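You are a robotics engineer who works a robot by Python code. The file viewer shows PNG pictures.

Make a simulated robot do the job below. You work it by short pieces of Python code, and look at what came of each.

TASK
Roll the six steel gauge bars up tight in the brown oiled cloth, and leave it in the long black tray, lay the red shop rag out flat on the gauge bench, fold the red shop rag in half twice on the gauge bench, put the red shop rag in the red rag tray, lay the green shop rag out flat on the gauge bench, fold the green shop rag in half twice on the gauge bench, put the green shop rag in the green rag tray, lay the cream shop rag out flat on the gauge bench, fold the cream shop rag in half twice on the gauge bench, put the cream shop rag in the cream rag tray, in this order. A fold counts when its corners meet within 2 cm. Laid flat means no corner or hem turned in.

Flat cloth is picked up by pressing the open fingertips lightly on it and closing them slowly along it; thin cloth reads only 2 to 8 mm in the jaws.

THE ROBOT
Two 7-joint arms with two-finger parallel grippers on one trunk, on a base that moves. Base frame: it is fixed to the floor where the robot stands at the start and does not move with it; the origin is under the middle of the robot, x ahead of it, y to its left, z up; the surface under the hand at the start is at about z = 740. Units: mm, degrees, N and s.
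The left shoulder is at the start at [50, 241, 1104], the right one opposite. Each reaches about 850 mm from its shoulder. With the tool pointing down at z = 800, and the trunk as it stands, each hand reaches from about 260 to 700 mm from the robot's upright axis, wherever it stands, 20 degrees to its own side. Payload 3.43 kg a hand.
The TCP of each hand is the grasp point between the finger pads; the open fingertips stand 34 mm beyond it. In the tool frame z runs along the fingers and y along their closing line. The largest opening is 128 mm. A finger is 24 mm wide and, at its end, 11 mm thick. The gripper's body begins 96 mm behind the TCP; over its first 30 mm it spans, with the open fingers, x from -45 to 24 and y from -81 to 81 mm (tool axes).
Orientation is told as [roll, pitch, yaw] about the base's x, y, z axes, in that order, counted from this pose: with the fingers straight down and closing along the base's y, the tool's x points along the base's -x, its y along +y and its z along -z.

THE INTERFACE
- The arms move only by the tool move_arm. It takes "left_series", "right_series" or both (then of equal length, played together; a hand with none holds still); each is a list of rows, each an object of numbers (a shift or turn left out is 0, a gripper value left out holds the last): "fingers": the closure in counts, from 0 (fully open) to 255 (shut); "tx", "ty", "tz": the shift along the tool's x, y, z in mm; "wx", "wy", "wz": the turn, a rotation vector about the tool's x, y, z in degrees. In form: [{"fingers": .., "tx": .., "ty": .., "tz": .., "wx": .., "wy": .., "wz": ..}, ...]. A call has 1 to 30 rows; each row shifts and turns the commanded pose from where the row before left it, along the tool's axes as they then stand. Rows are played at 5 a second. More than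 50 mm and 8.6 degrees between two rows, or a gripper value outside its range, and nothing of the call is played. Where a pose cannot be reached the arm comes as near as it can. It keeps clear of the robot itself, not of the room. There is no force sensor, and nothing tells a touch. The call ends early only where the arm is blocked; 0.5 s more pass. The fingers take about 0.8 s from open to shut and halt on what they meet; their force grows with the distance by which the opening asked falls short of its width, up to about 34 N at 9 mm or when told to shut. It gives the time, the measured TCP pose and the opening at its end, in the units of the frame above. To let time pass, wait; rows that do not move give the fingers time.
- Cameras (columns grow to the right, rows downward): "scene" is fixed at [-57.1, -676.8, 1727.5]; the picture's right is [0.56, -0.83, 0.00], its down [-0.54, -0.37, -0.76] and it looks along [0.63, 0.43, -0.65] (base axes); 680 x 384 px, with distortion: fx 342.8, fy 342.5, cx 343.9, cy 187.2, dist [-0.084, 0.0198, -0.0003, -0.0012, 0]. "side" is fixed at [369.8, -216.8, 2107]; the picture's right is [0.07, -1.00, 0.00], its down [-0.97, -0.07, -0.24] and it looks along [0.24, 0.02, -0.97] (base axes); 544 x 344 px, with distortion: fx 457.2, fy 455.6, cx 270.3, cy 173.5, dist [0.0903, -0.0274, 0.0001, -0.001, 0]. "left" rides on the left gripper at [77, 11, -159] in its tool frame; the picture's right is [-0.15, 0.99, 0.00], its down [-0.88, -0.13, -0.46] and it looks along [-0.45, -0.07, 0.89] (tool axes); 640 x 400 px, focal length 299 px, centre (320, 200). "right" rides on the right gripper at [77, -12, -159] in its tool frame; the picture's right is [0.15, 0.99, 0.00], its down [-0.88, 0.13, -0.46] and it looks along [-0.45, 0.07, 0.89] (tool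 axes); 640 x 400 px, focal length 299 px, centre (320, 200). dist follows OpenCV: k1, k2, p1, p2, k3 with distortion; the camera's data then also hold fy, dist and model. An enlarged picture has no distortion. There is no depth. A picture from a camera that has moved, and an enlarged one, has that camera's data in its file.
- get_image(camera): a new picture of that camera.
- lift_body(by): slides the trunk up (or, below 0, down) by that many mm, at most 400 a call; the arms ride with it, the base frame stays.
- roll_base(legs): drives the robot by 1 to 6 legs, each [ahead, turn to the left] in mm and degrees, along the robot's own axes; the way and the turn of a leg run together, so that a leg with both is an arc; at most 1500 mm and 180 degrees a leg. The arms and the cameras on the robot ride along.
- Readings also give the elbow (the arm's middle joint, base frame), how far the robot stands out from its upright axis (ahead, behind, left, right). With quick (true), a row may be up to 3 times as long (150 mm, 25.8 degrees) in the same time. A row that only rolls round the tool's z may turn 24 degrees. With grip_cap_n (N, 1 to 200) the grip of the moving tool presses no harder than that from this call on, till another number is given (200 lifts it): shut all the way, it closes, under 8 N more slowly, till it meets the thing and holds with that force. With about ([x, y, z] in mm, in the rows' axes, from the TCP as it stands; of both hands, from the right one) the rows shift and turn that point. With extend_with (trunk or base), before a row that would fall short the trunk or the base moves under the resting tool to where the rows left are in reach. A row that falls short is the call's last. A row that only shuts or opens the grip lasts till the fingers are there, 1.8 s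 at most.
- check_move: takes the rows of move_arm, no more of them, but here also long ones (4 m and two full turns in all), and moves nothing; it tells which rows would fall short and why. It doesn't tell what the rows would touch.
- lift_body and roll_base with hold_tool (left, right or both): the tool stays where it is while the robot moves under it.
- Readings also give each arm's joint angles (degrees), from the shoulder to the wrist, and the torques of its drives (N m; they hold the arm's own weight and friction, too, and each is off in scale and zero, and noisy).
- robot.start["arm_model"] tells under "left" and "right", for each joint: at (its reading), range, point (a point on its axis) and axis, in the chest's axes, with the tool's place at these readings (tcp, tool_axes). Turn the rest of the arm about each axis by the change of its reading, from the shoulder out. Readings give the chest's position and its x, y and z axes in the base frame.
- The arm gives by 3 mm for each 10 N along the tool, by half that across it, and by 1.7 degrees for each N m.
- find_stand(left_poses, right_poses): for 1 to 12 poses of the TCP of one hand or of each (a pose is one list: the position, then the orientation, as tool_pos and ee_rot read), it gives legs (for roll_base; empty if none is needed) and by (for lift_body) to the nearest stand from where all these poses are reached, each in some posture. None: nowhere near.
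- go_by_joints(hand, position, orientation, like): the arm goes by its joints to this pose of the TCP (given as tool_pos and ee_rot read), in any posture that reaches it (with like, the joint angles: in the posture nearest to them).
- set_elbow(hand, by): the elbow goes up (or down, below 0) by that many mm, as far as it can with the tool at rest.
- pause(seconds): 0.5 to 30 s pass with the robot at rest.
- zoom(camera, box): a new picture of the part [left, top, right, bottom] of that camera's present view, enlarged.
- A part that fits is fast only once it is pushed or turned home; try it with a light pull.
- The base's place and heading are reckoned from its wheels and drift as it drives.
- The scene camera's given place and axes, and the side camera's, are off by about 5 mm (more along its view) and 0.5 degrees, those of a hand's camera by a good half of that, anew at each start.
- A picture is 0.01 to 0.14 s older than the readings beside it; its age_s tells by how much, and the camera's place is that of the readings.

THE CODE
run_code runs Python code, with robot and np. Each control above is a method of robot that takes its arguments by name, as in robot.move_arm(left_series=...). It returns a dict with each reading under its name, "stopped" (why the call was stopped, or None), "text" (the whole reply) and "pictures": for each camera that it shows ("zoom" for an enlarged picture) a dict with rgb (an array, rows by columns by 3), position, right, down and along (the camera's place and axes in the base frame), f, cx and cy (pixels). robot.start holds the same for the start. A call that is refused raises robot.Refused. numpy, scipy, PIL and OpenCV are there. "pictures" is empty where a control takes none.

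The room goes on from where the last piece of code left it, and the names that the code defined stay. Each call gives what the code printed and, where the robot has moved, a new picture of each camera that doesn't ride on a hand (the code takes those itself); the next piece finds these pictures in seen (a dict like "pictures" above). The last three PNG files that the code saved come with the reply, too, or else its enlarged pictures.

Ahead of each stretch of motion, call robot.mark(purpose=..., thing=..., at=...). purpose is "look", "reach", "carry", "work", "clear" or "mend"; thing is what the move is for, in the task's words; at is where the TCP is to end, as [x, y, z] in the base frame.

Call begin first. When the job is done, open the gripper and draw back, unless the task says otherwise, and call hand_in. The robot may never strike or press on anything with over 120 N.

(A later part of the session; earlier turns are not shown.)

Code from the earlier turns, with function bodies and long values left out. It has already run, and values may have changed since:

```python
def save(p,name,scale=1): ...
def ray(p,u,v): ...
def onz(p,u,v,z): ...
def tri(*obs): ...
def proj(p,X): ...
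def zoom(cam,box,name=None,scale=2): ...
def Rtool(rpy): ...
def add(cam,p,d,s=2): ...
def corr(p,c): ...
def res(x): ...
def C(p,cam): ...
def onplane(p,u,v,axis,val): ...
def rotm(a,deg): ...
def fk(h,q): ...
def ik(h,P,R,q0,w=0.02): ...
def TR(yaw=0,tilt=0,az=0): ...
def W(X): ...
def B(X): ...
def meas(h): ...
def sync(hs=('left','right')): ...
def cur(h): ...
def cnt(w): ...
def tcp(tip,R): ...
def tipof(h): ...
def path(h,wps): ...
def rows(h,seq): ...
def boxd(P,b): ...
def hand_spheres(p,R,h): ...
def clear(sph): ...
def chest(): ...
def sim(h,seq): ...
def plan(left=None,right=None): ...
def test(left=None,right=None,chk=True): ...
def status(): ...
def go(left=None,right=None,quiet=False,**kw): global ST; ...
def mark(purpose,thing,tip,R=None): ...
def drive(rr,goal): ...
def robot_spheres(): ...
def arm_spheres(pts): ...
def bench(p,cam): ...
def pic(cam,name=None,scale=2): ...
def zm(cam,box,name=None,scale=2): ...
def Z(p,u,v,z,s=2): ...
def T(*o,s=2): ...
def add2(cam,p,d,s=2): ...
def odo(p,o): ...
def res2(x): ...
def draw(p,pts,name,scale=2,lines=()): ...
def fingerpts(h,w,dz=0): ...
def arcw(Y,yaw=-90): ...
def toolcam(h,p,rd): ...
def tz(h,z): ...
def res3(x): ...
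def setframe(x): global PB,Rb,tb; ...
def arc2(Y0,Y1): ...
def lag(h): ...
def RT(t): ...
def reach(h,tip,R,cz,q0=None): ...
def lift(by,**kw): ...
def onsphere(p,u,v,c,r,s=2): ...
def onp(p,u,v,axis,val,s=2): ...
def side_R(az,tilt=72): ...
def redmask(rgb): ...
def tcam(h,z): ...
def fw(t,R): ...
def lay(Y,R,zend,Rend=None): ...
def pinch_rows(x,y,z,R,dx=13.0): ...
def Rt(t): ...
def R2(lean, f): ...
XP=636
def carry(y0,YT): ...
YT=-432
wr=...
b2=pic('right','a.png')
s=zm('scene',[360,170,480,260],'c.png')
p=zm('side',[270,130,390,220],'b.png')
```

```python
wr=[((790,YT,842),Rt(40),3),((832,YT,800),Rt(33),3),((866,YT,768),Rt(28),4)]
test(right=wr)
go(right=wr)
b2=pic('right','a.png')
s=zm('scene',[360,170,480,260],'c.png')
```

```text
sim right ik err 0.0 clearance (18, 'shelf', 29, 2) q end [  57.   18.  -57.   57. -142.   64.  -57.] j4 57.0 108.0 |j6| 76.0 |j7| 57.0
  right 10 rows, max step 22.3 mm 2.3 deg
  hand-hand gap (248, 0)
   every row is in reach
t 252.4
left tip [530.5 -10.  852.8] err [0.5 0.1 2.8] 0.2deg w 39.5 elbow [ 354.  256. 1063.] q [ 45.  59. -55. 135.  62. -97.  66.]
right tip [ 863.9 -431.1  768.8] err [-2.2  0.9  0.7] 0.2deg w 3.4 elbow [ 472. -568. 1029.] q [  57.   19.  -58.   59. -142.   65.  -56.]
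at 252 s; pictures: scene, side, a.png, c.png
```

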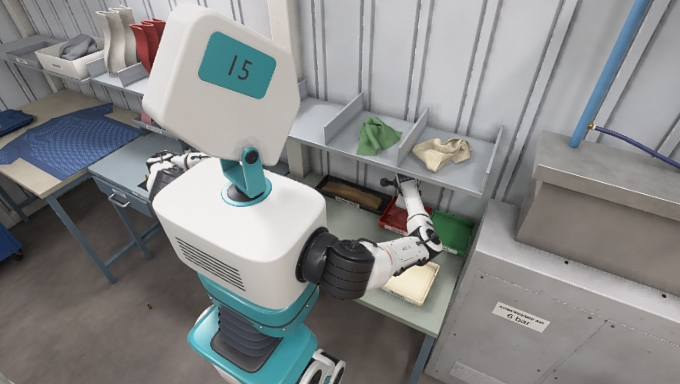

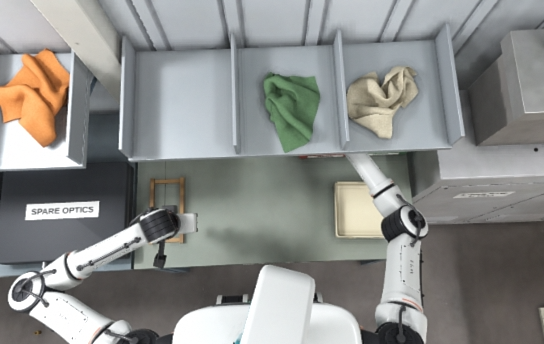

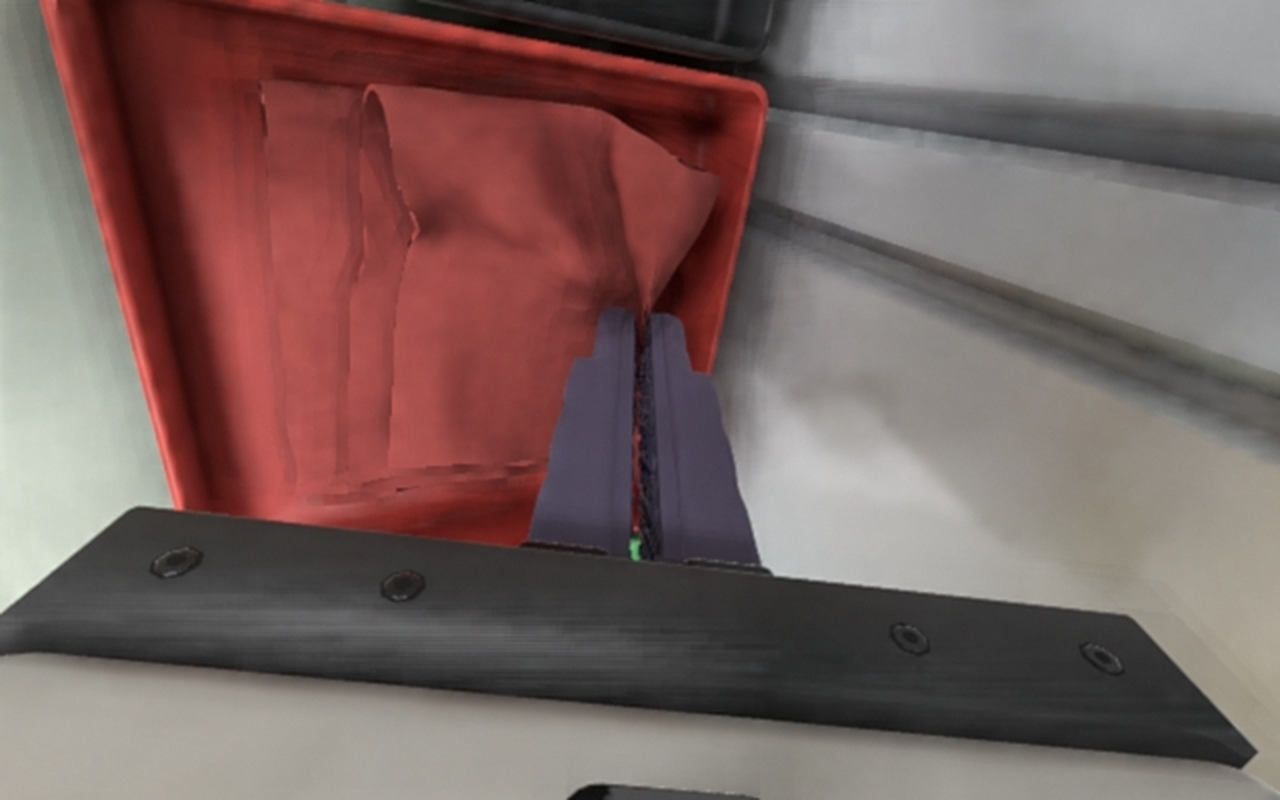

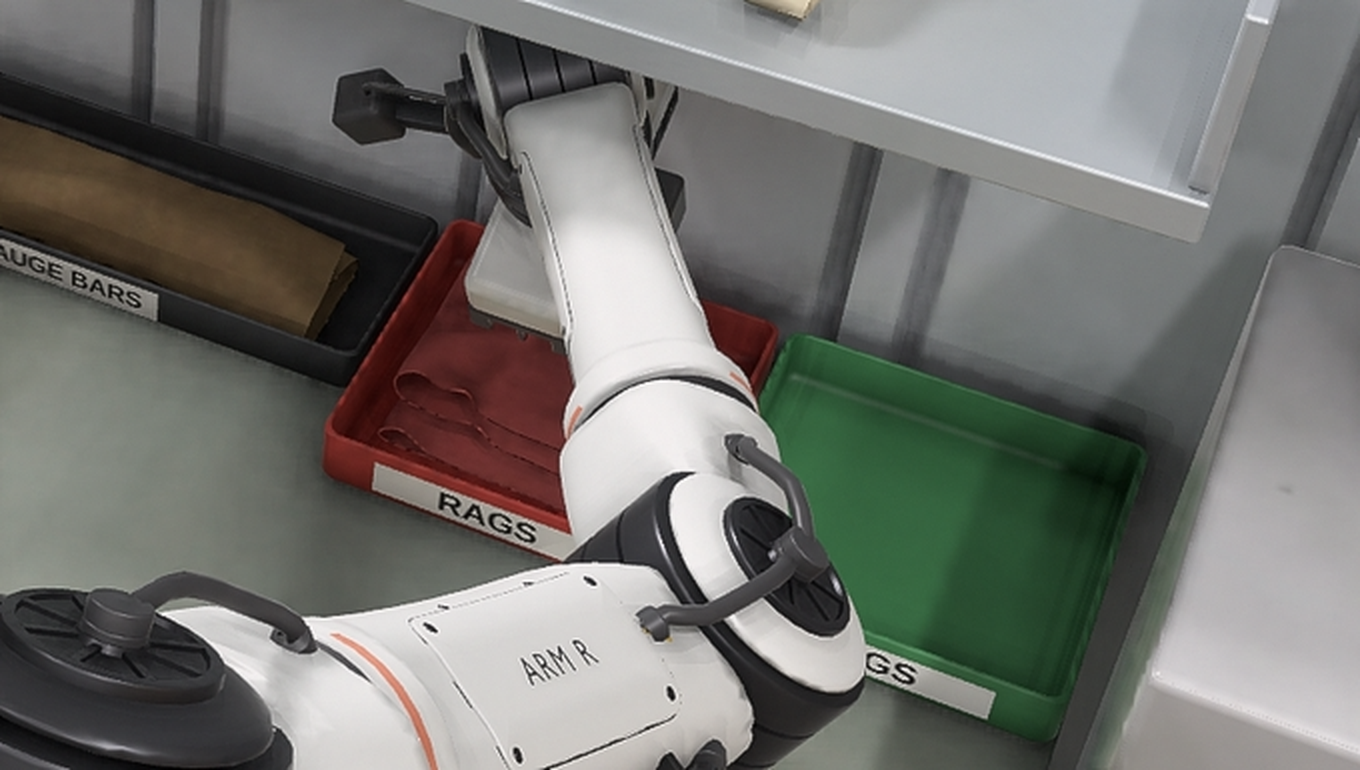

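```python
z=zm('right',[120,160,280,260],'a.png')
print('L2',[Z(b2,*uv,748) for uv in [(262,82),(275,300),(297,490)]])
print('L3',[Z(b2,*uv,752) for uv in [(365,90),(350,350),(348,470)]])
print('L4',[Z(b2,*uv,755) for uv in [(410,250),(395,380),(388,465)]])
print('tri',T((b2,262,85),(s,380,432)),T((b2,368,88),(s,397,378)))
print('closed corner',[Z(b2,719,180,zz) for zz in (760,770,780)])
```

```text
L2 [array([ 761.8, -366.8,  748. ]), array([ 758.1, -420.8,  748. ]), array([ 756.8, -484.9,  748. ])]
L3 [array([ 783.8, -365.5,  752. ]), array([ 775.4, -435.3,  752. ]), array([ 771.8, -477.4,  752. ])]
L4 [array([ 792.6, -404.6,  755. ]), array([ 787. , -444.9,  755. ]), array([ 783.5, -475.7,  755. ])]
tri (array([ 762.1, -368.1,  751.9]), array([0.9, 0.9])) (array([ 783.4, -365.7,  767.2]), array([1.6, 1.6]))
closed corner [array([ 890.1, -378.4,  760. ]), array([ 882.8, -377.1,  770. ]), array([ 875.5, -375.9,  780. ])]
at 252 s; pictures: a.png
```

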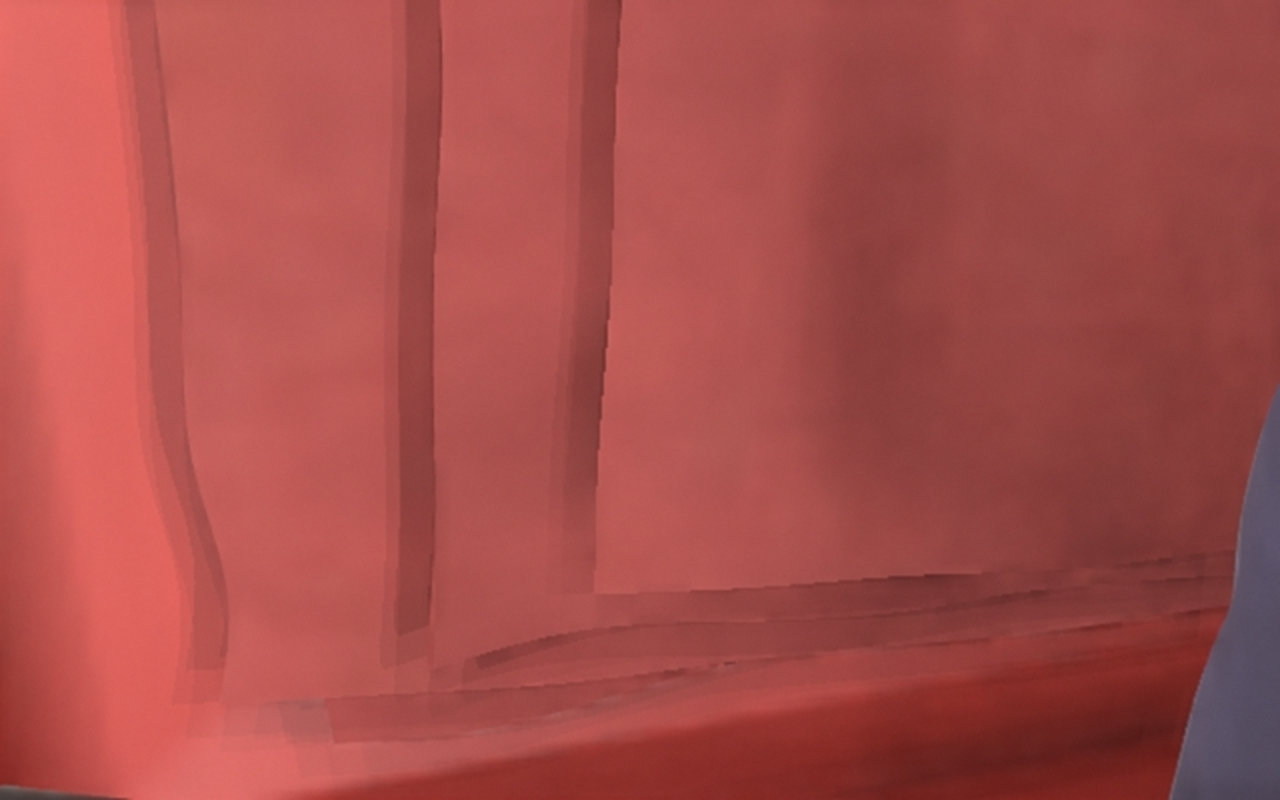

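```python
wr=[((857,YT-2,760),Rt(26),2),((846,YT-4,756),Rt(24),3)]
test(right=wr,chk=False)
go(right=wr)
b2=pic('right','a.png')
z=zm('right',[120,160,280,260],'b.png')
s=zm('scene',[360,170,480,260],'c.png')
```

```text
sim right ik err 0.0 clearance (30, 'wall', 11, 0) q end [  56.   19.  -58.   58. -139.   67.  -57.] j4 57.0 58.0 |j6| 67.0 |j7| 57.0
  right 5 rows, max step 5.9 mm 1.0 deg
  hand-hand gap (323, 3)
t 253.7
left tip [530.4  -9.8 852.8] err [0.4 0.3 2.8] 0.2deg w 39.5 elbow [ 354.  256. 1063.] q [ 45.  59. -55. 135.  62. -97.  66.]
right tip [ 845.5 -436.5  757.1] err [-0.5 -0.5  1.1] 0.2deg w 3.7 elbow [ 468. -573. 1025.] q [  56.   20.  -58.   59. -139.   68.  -57.]
at 254 s; pictures: scene, side, a.png, b.png, c.png
```

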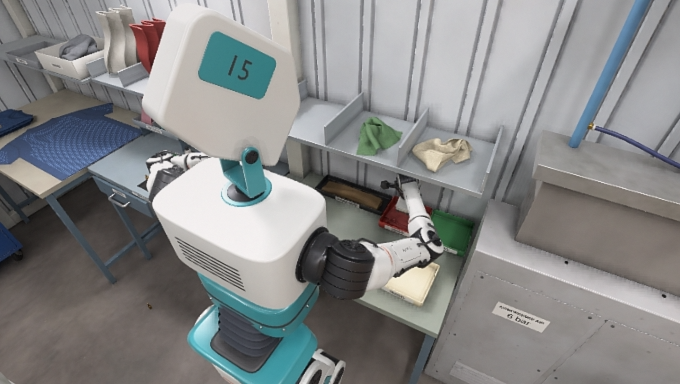

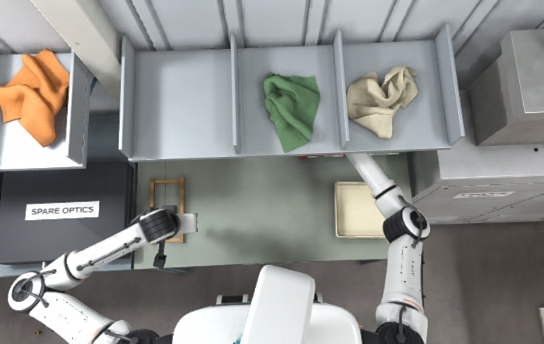

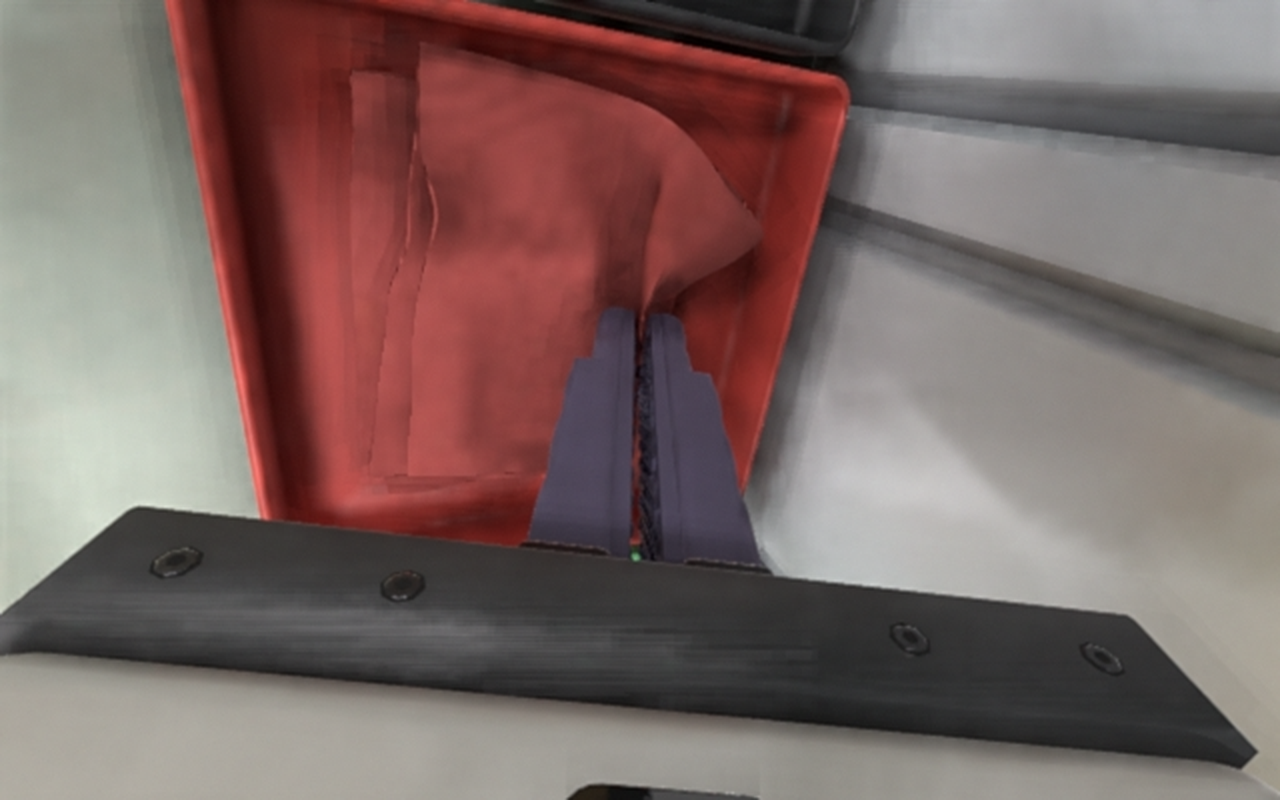

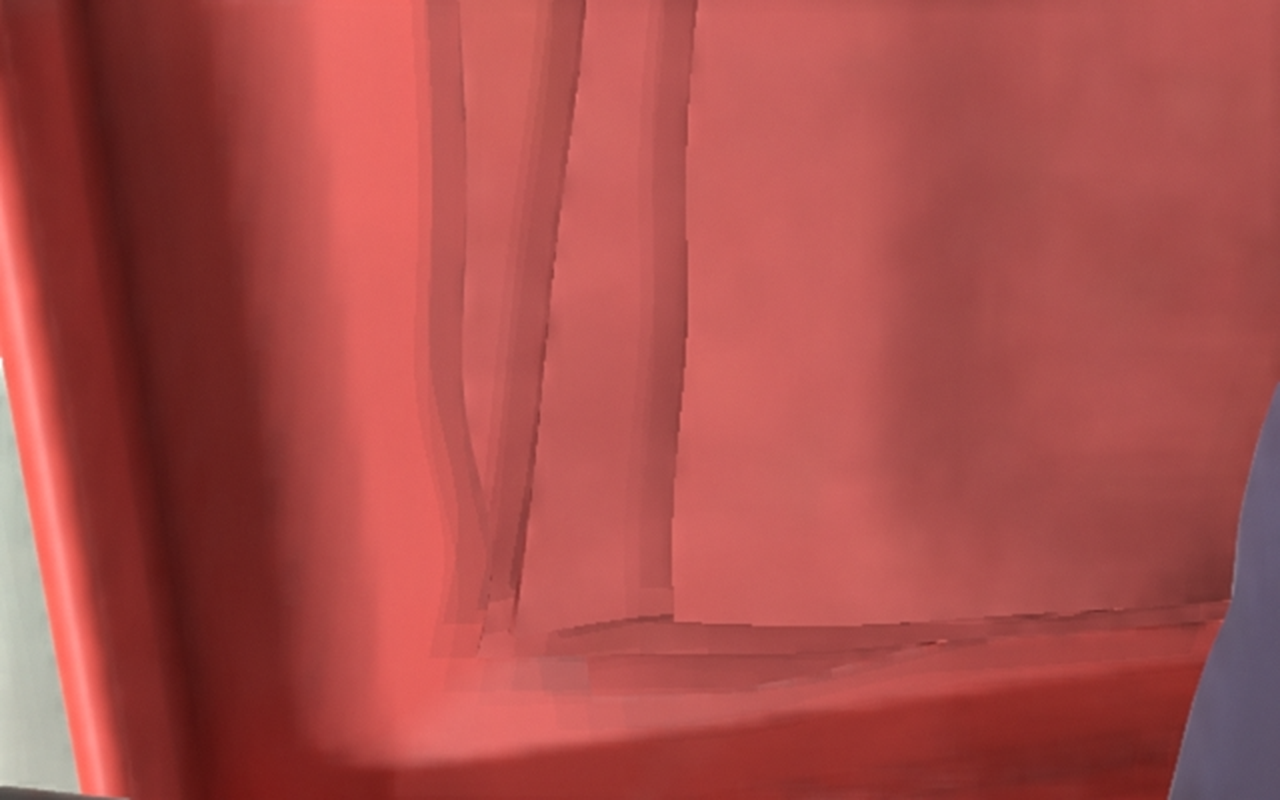

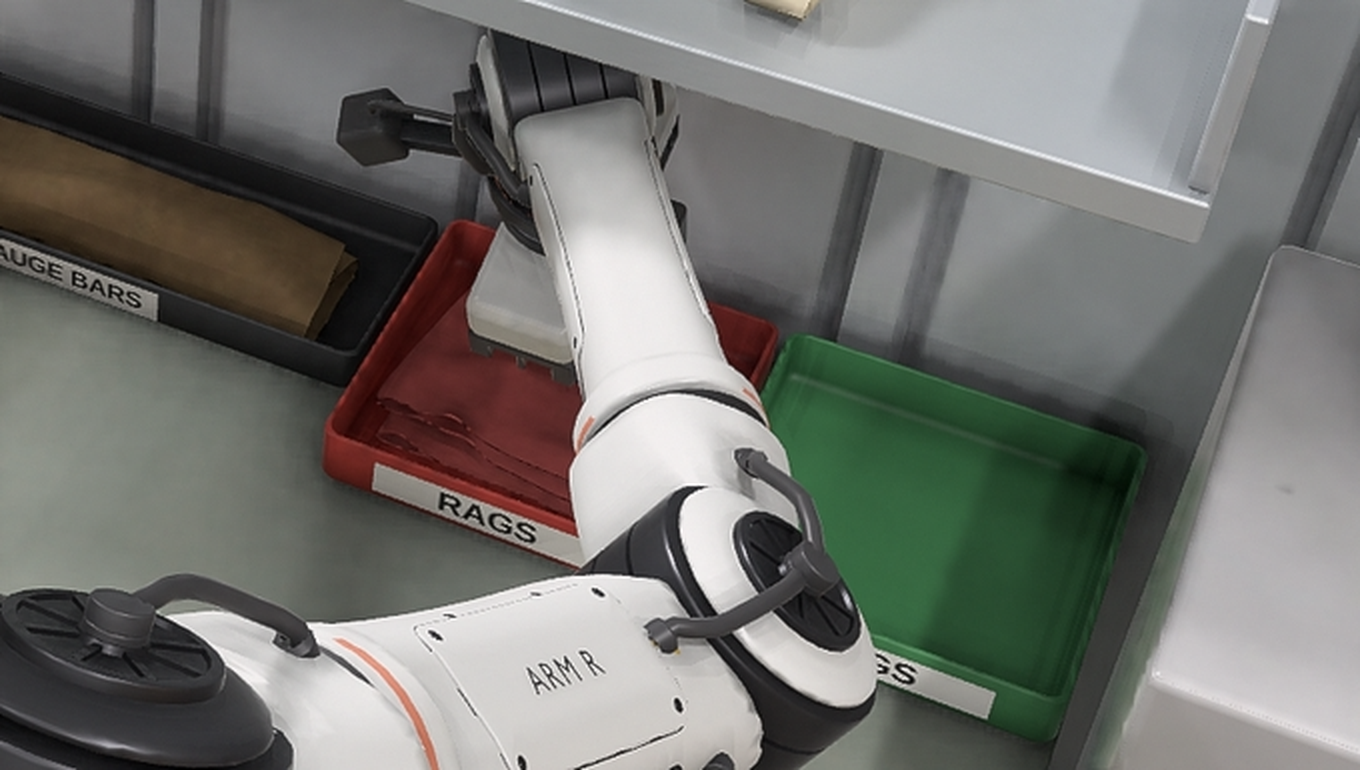

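```python
wr=[((843,YT-4,751),Rt(24),2),(None,None,1,10),((853.5,YT-4,755.5),Rt(24),3,[18,26,26]),(None,None,1),((846,YT-4,778),Rt(27),3)]
test(right=wr,chk=False)
mark('clear','red shop rag',(846,YT-4,778))
go(right=wr)
b2=pic('right','a.png')
z=zm('right',[130,140,290,240],'b.png')
s=zm('scene',[360,170,480,260],'c.png')
```

```text
sim right ik err 0.0 clearance (31, 'wall', 11, 5) q end [  56.   22.  -58.   65. -141.   68.  -54.] j4 55.0 65.0 |j6| 68.0 |j7| 59.0
  right 10 rows, max step 10.8 mm 1.0 deg
  hand-hand gap (315, 9)
t 256.7
left tip [530.6  -9.8 852.9] err [0.6 0.2 2.9] 0.2deg w 39.5 elbow [ 354.  256. 1063.] q [ 45.  59. -55. 135.  62. -97.  66.]
right tip [ 845.4 -435.7  779.5] err [-0.6  0.3  1.5] 0.2deg w 26.1 elbow [ 460. -587. 1022.] q [  55.   22.  -57.   66. -142.   69.  -54.]
at 257 s; pictures: scene, side, a.png, b.png, c.png
```

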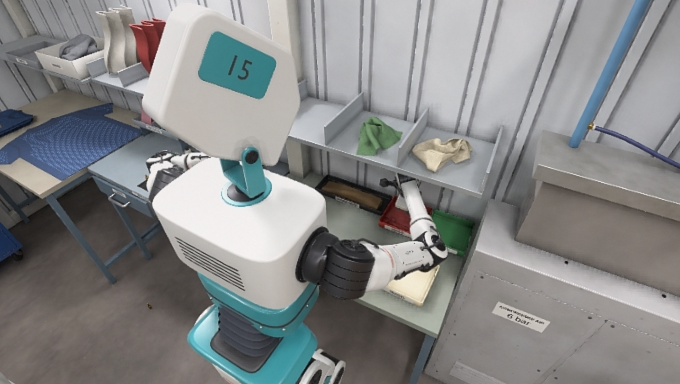

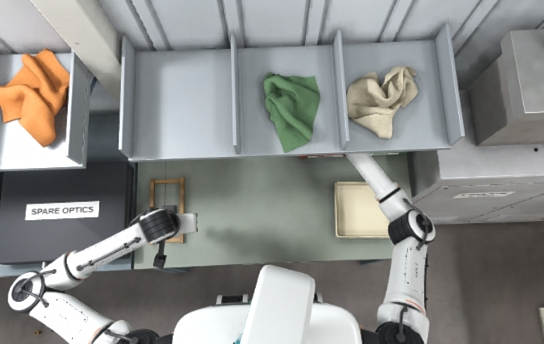

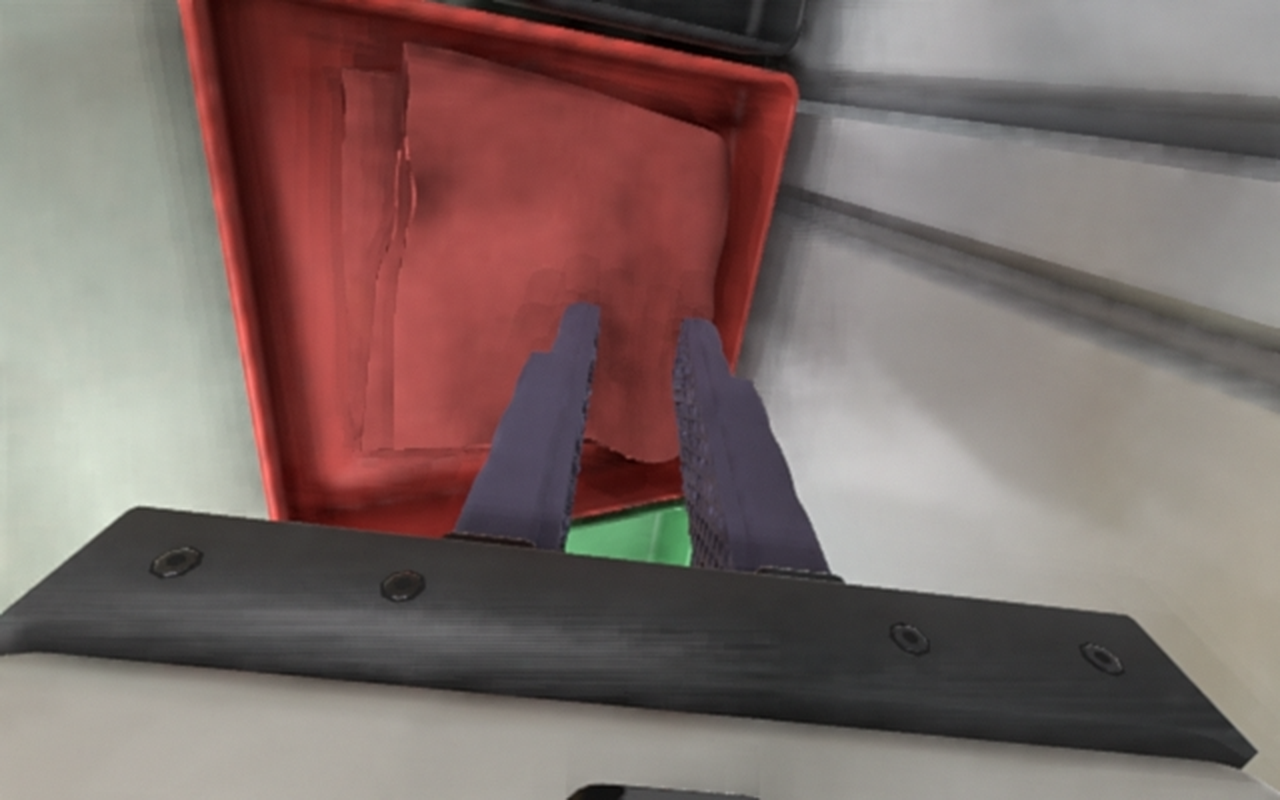

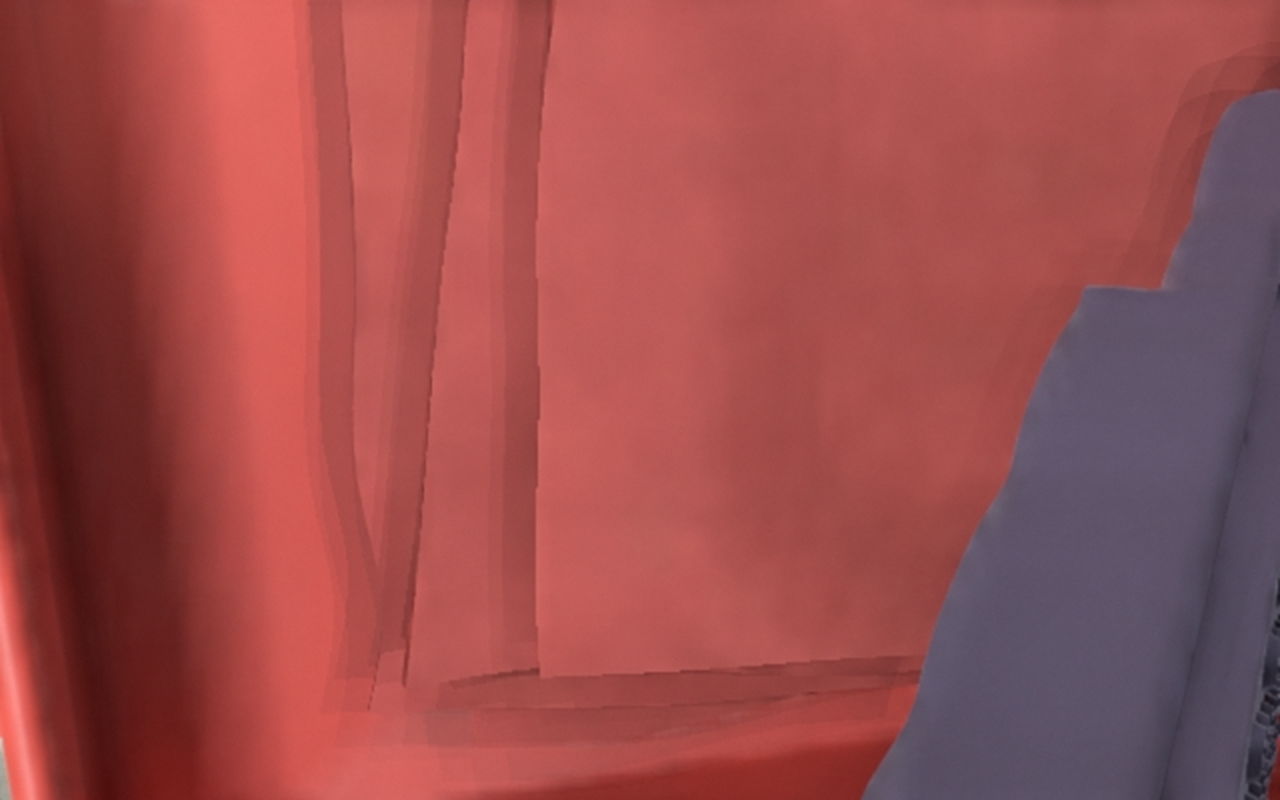

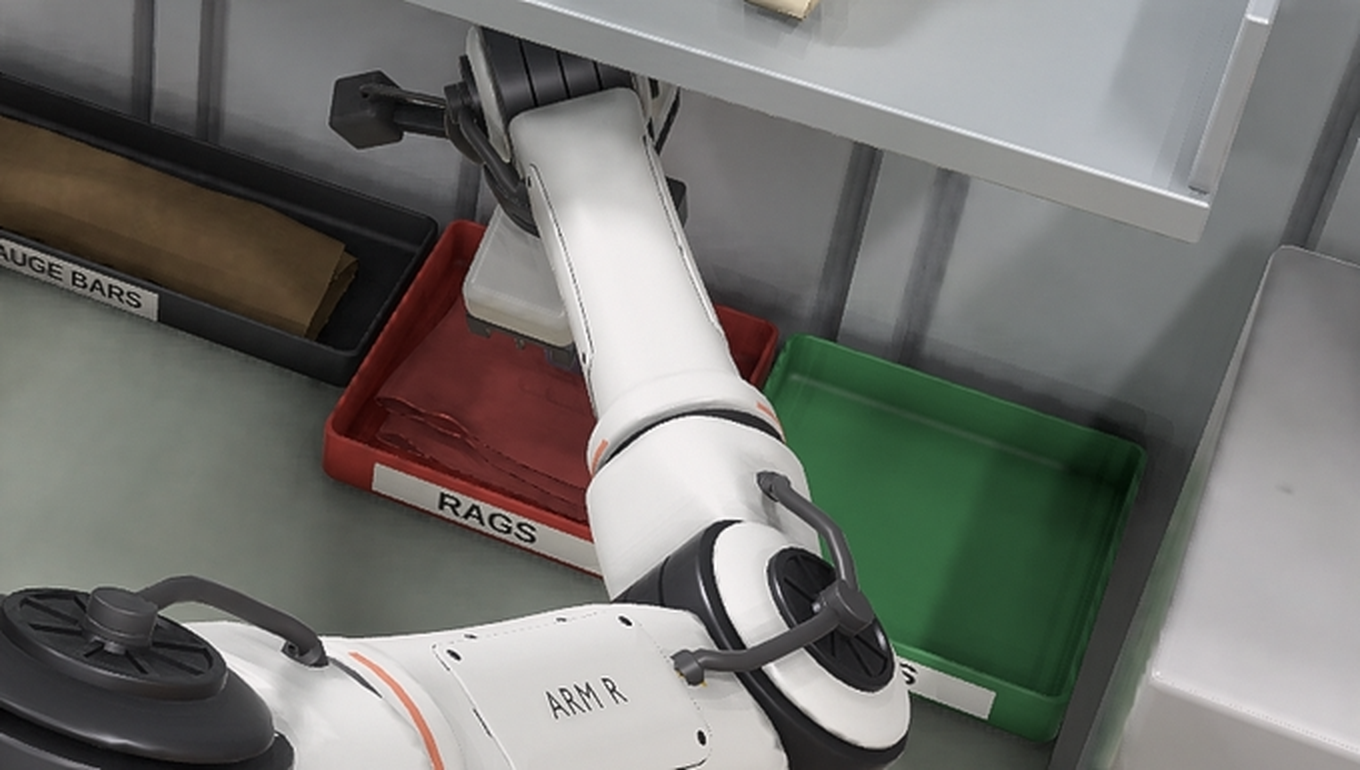

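```python
print('L1',Z(z,440,745,745),'L2',Z(z,370,708,748),'L3',Z(z,404,686,752),'L4',Z(z,540,677,754))
print('tubes',T((b2,342,70),(s,378,436)),T((b2,403,43),(s,379,399)))
print('spine',Z(b2,722,135,755),Z(b2,670,460,755))
g=zm('side',[245,60,335,160],'a.png')
gs=zm('scene',[345,105,415,165],'b.png')
```

```text
L1 [ 760.5 -492.8  745. ] L2 [ 755. -486.  748.] L3 [ 757.6 -481.6  752. ] L4 [ 768.3 -481.1  754. ]
tubes (array([ 761.1, -366.9,  749.5]), array([1.7, 1.7])) (array([ 775.6, -359.5,  757.5]), array([2.7, 2.7]))
spine [ 879.  -368.3  755. ] [ 883.9 -504.4  755. ]
at 257 s; pictures: a.png, b.png
```

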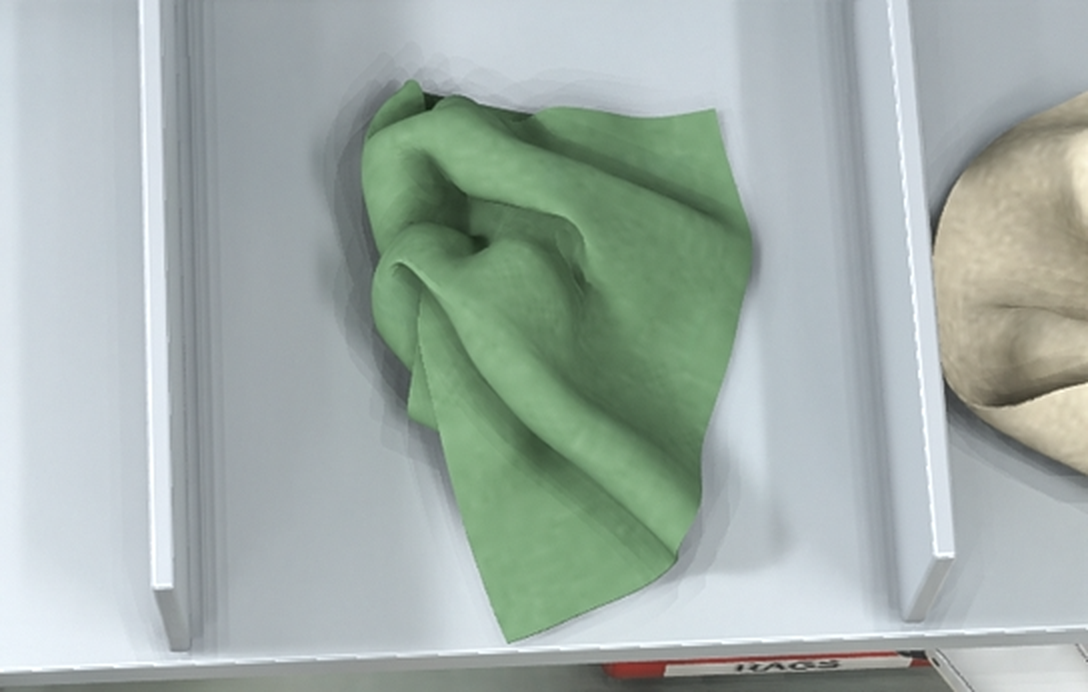

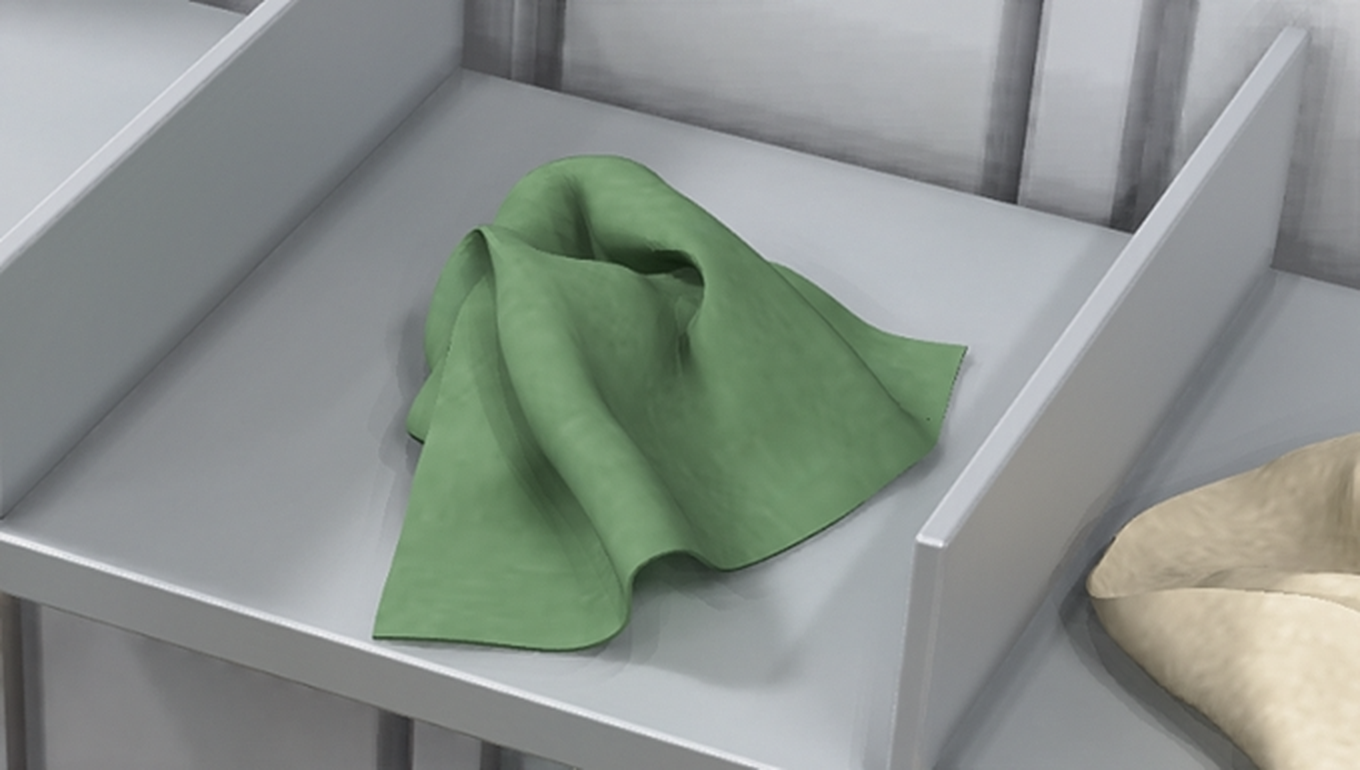

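```python
wr=[((843,-424,762),Rt(27),2),((843,-424,755.5),Rt(27),2),((833,-432,755.5),Rt(27),3),(None,None,1),((828,-432,780),Rt(29),3)]
test(right=wr,chk=False)
mark('mend','red shop rag',(833,-432,755.5))
go(right=wr)
b2=pic('right','a.png')
z=zm('right',[150,150,310,250],'b.png')
s=zm('scene',[360,170,480,260],'c.png')
print(lay(-125,Rt(10),749,Rt(20)))
```

```text
sim right ik err 0.0 clearance (45, 'shelf', 26, 0) q end [  52.   25.  -57.   74. -145.   70.  -50.] j4 63.0 74.0 |j6| 70.0 |j7| 54.0
  right 11 rows, max step 11.4 mm 0.7 deg
  hand-hand gap (298, 10)
t 259.5
left tip [530.5  -9.9 852.8] err [0.5 0.2 2.8] 0.2deg w 39.5 elbow [ 354.  256. 1063.] q [ 45.  59. -55. 135.  62. -97.  66.]
right tip [ 827.1 -433.   779.7] err [-1.  -1.  -0.4] 0.3deg w 26.1 elbow [ 448. -603. 1013.] q [  52.   26.  -58.   75. -144.   70.  -49.]
[((398, -125, 985), array([[-0. ,  1. , -0.1],
       [ 1. ,  0. ,  0. ],
       [ 0. , -0.1, -1. ]]), 5), ((386, -125, 922), array([[-0. ,  1. , -0.1],
       [ 1. ,  0. ,  0. ],
       [ 0. , -0.1, -1. ]]), 4), ((450, -125, 888), array([[-0. ,  1. ,  0.1],
       [ 1. ,  0. ,  0. ],
       [-0. ,  0.1, -1. ]]), 4), ((555, -125, 830), array([[-0. ,  0.9,  0.5],
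       [ 1. ,  0. ,  0. ],
       [-0. ,  0.5, -0.9]]), 5), ((635, -125, 778), array([[-0. ,  0.8,  0.6],
       [ 1. ,  0. ,  0. ],
       [-0. ,  0.6, -0.8]]), 5), ((668, -125, 749), array([[-0. ,  0.7,  0.7],
       [ 1. ,  0. ,  0. ],
       [-0. ,  0.7, -0.7]]), 4)]
at 259 s; pictures: scene, side, a.png, b.png, c.png
```

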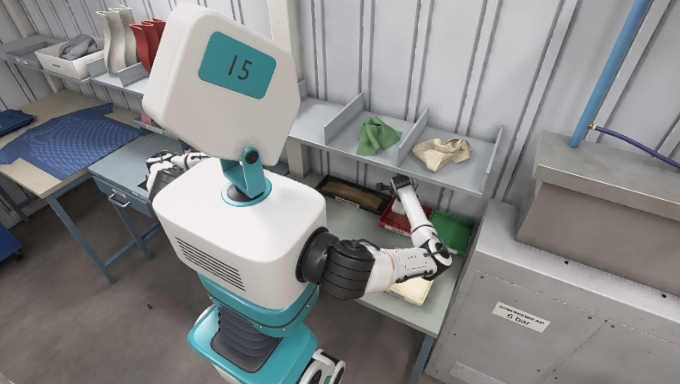

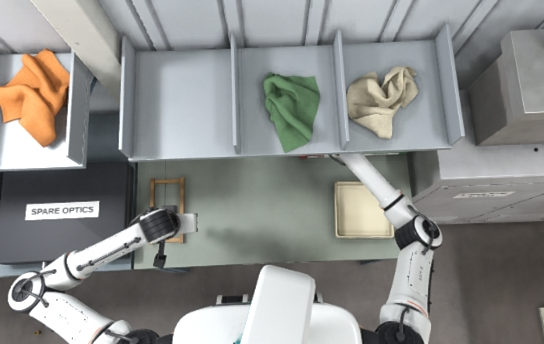

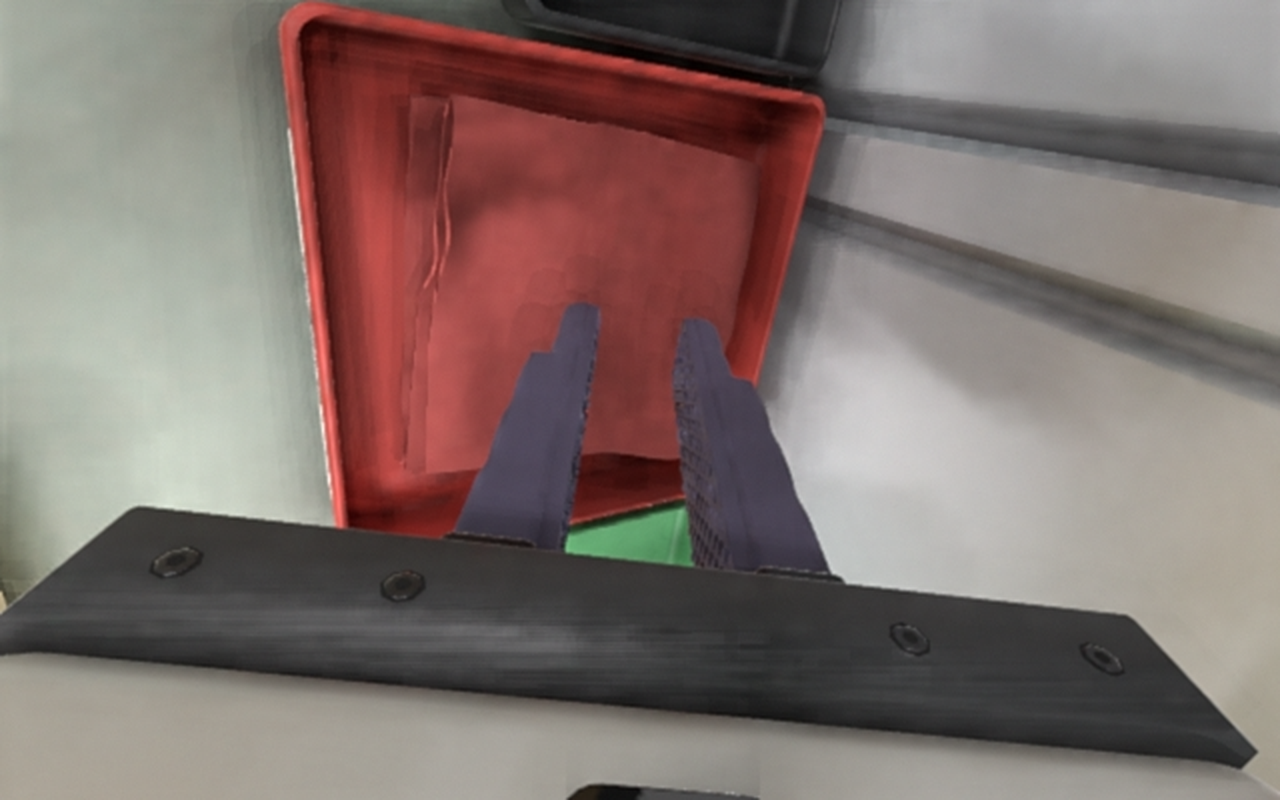

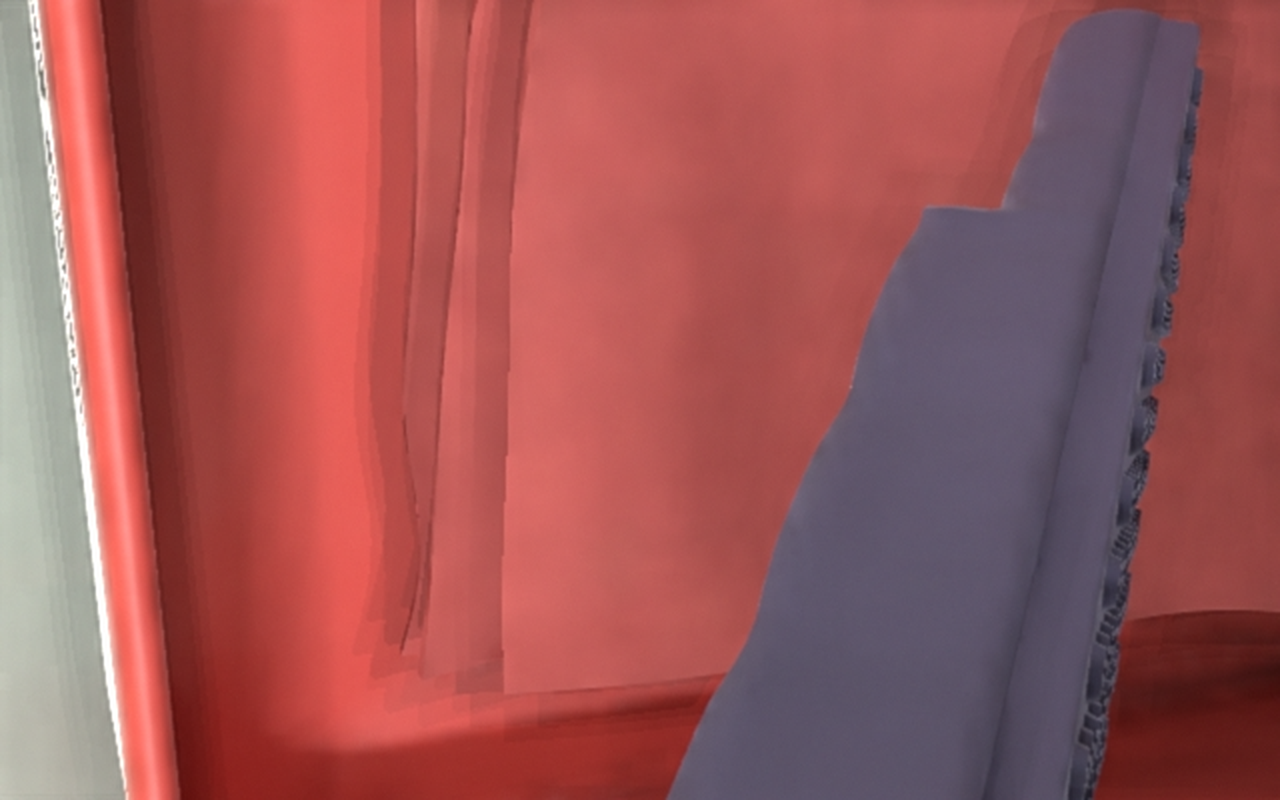

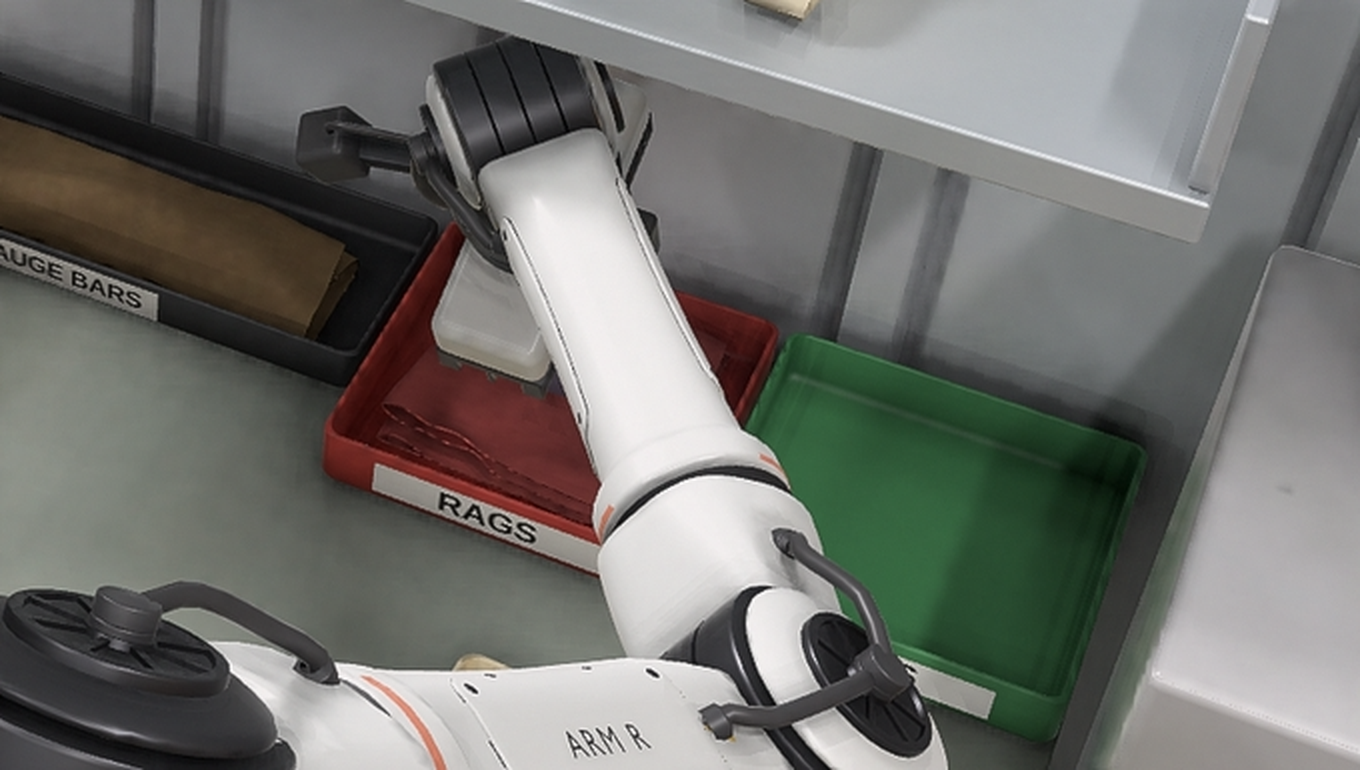

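```python
print('red L2',Z(z,400,655,748),'L3',Z(z,420,678,751),'L4',Z(z,504,693,753))
print('A',T((g,508,642),(gs,373,637)),'B',T((g,716,109),(gs,967,347)))
print('hem near A',[Z(g,*uv,1121) for uv in [(508,642),(560,623),(610,603),(660,577)]])
print('other hem A',[Z(g,*uv,1121) for uv in [(490,590),(470,525)]])
print('hem near B',[Z(g,*uv,1121) for uv in [(716,109),(725,150),(737,195),(750,240),(748,290),(722,390),(702,470)]])
print('other hem B',[Z(g,*uv,1121) for uv in [(670,115),(620,115),(560,107)]])
print('ridge A',T((g,690,535),(gs,665,550)),'ridge B',T((g,750,245),(gs,935,445)))
g2=zm('side',[290,65,330,105],'a.png'); gs2=zm('scene',[380,118,410,146],'b.png'); g3=zm('side',[270,120,320,158],'c.png')
```

```text
red L2 [ 753.1 -487.4  748. ] L3 [ 754.3 -488.2  751. ] L4 [ 761.1 -489.9  753. ]
A (array([ 638.9, -294. , 1122.3]), array([0.3, 0.3])) B (array([ 826. , -373.6, 1124. ]), array([0.3, 0.3]))
hem near A [array([ 639.1, -293.8, 1121. ]), array([ 645. , -311.3, 1121. ]), array([ 651.3, -328.1, 1121. ]), array([ 659.6, -345.1, 1121. ])]
other hem A [array([ 657.3, -288.7, 1121. ]), array([ 680.1, -283. , 1121. ])]
hem near B [array([ 827.3, -373.7, 1121. ]), array([ 811.9, -375.9, 1121. ]), array([ 795.1, -379. , 1121. ]), array([ 778.4, -382.3, 1121. ]), array([ 760.2, -380.5, 1121. ]), array([ 724.6, -369.5, 1121. ]), array([ 696.5, -361.2, 1121. ])]
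other hem B [array([ 825.7, -357.8, 1121. ]), array([ 826.3, -340.6, 1121. ]), array([ 830.1, -320.2, 1121. ])]
ridge A (array([ 665.3, -354.7, 1150.3]), array([2.1, 2.1])) ridge B (array([ 775.7, -382.9, 1125. ]), array([1.4, 1.4]))
at 259 s; pictures: a.png, b.png, c.png
```

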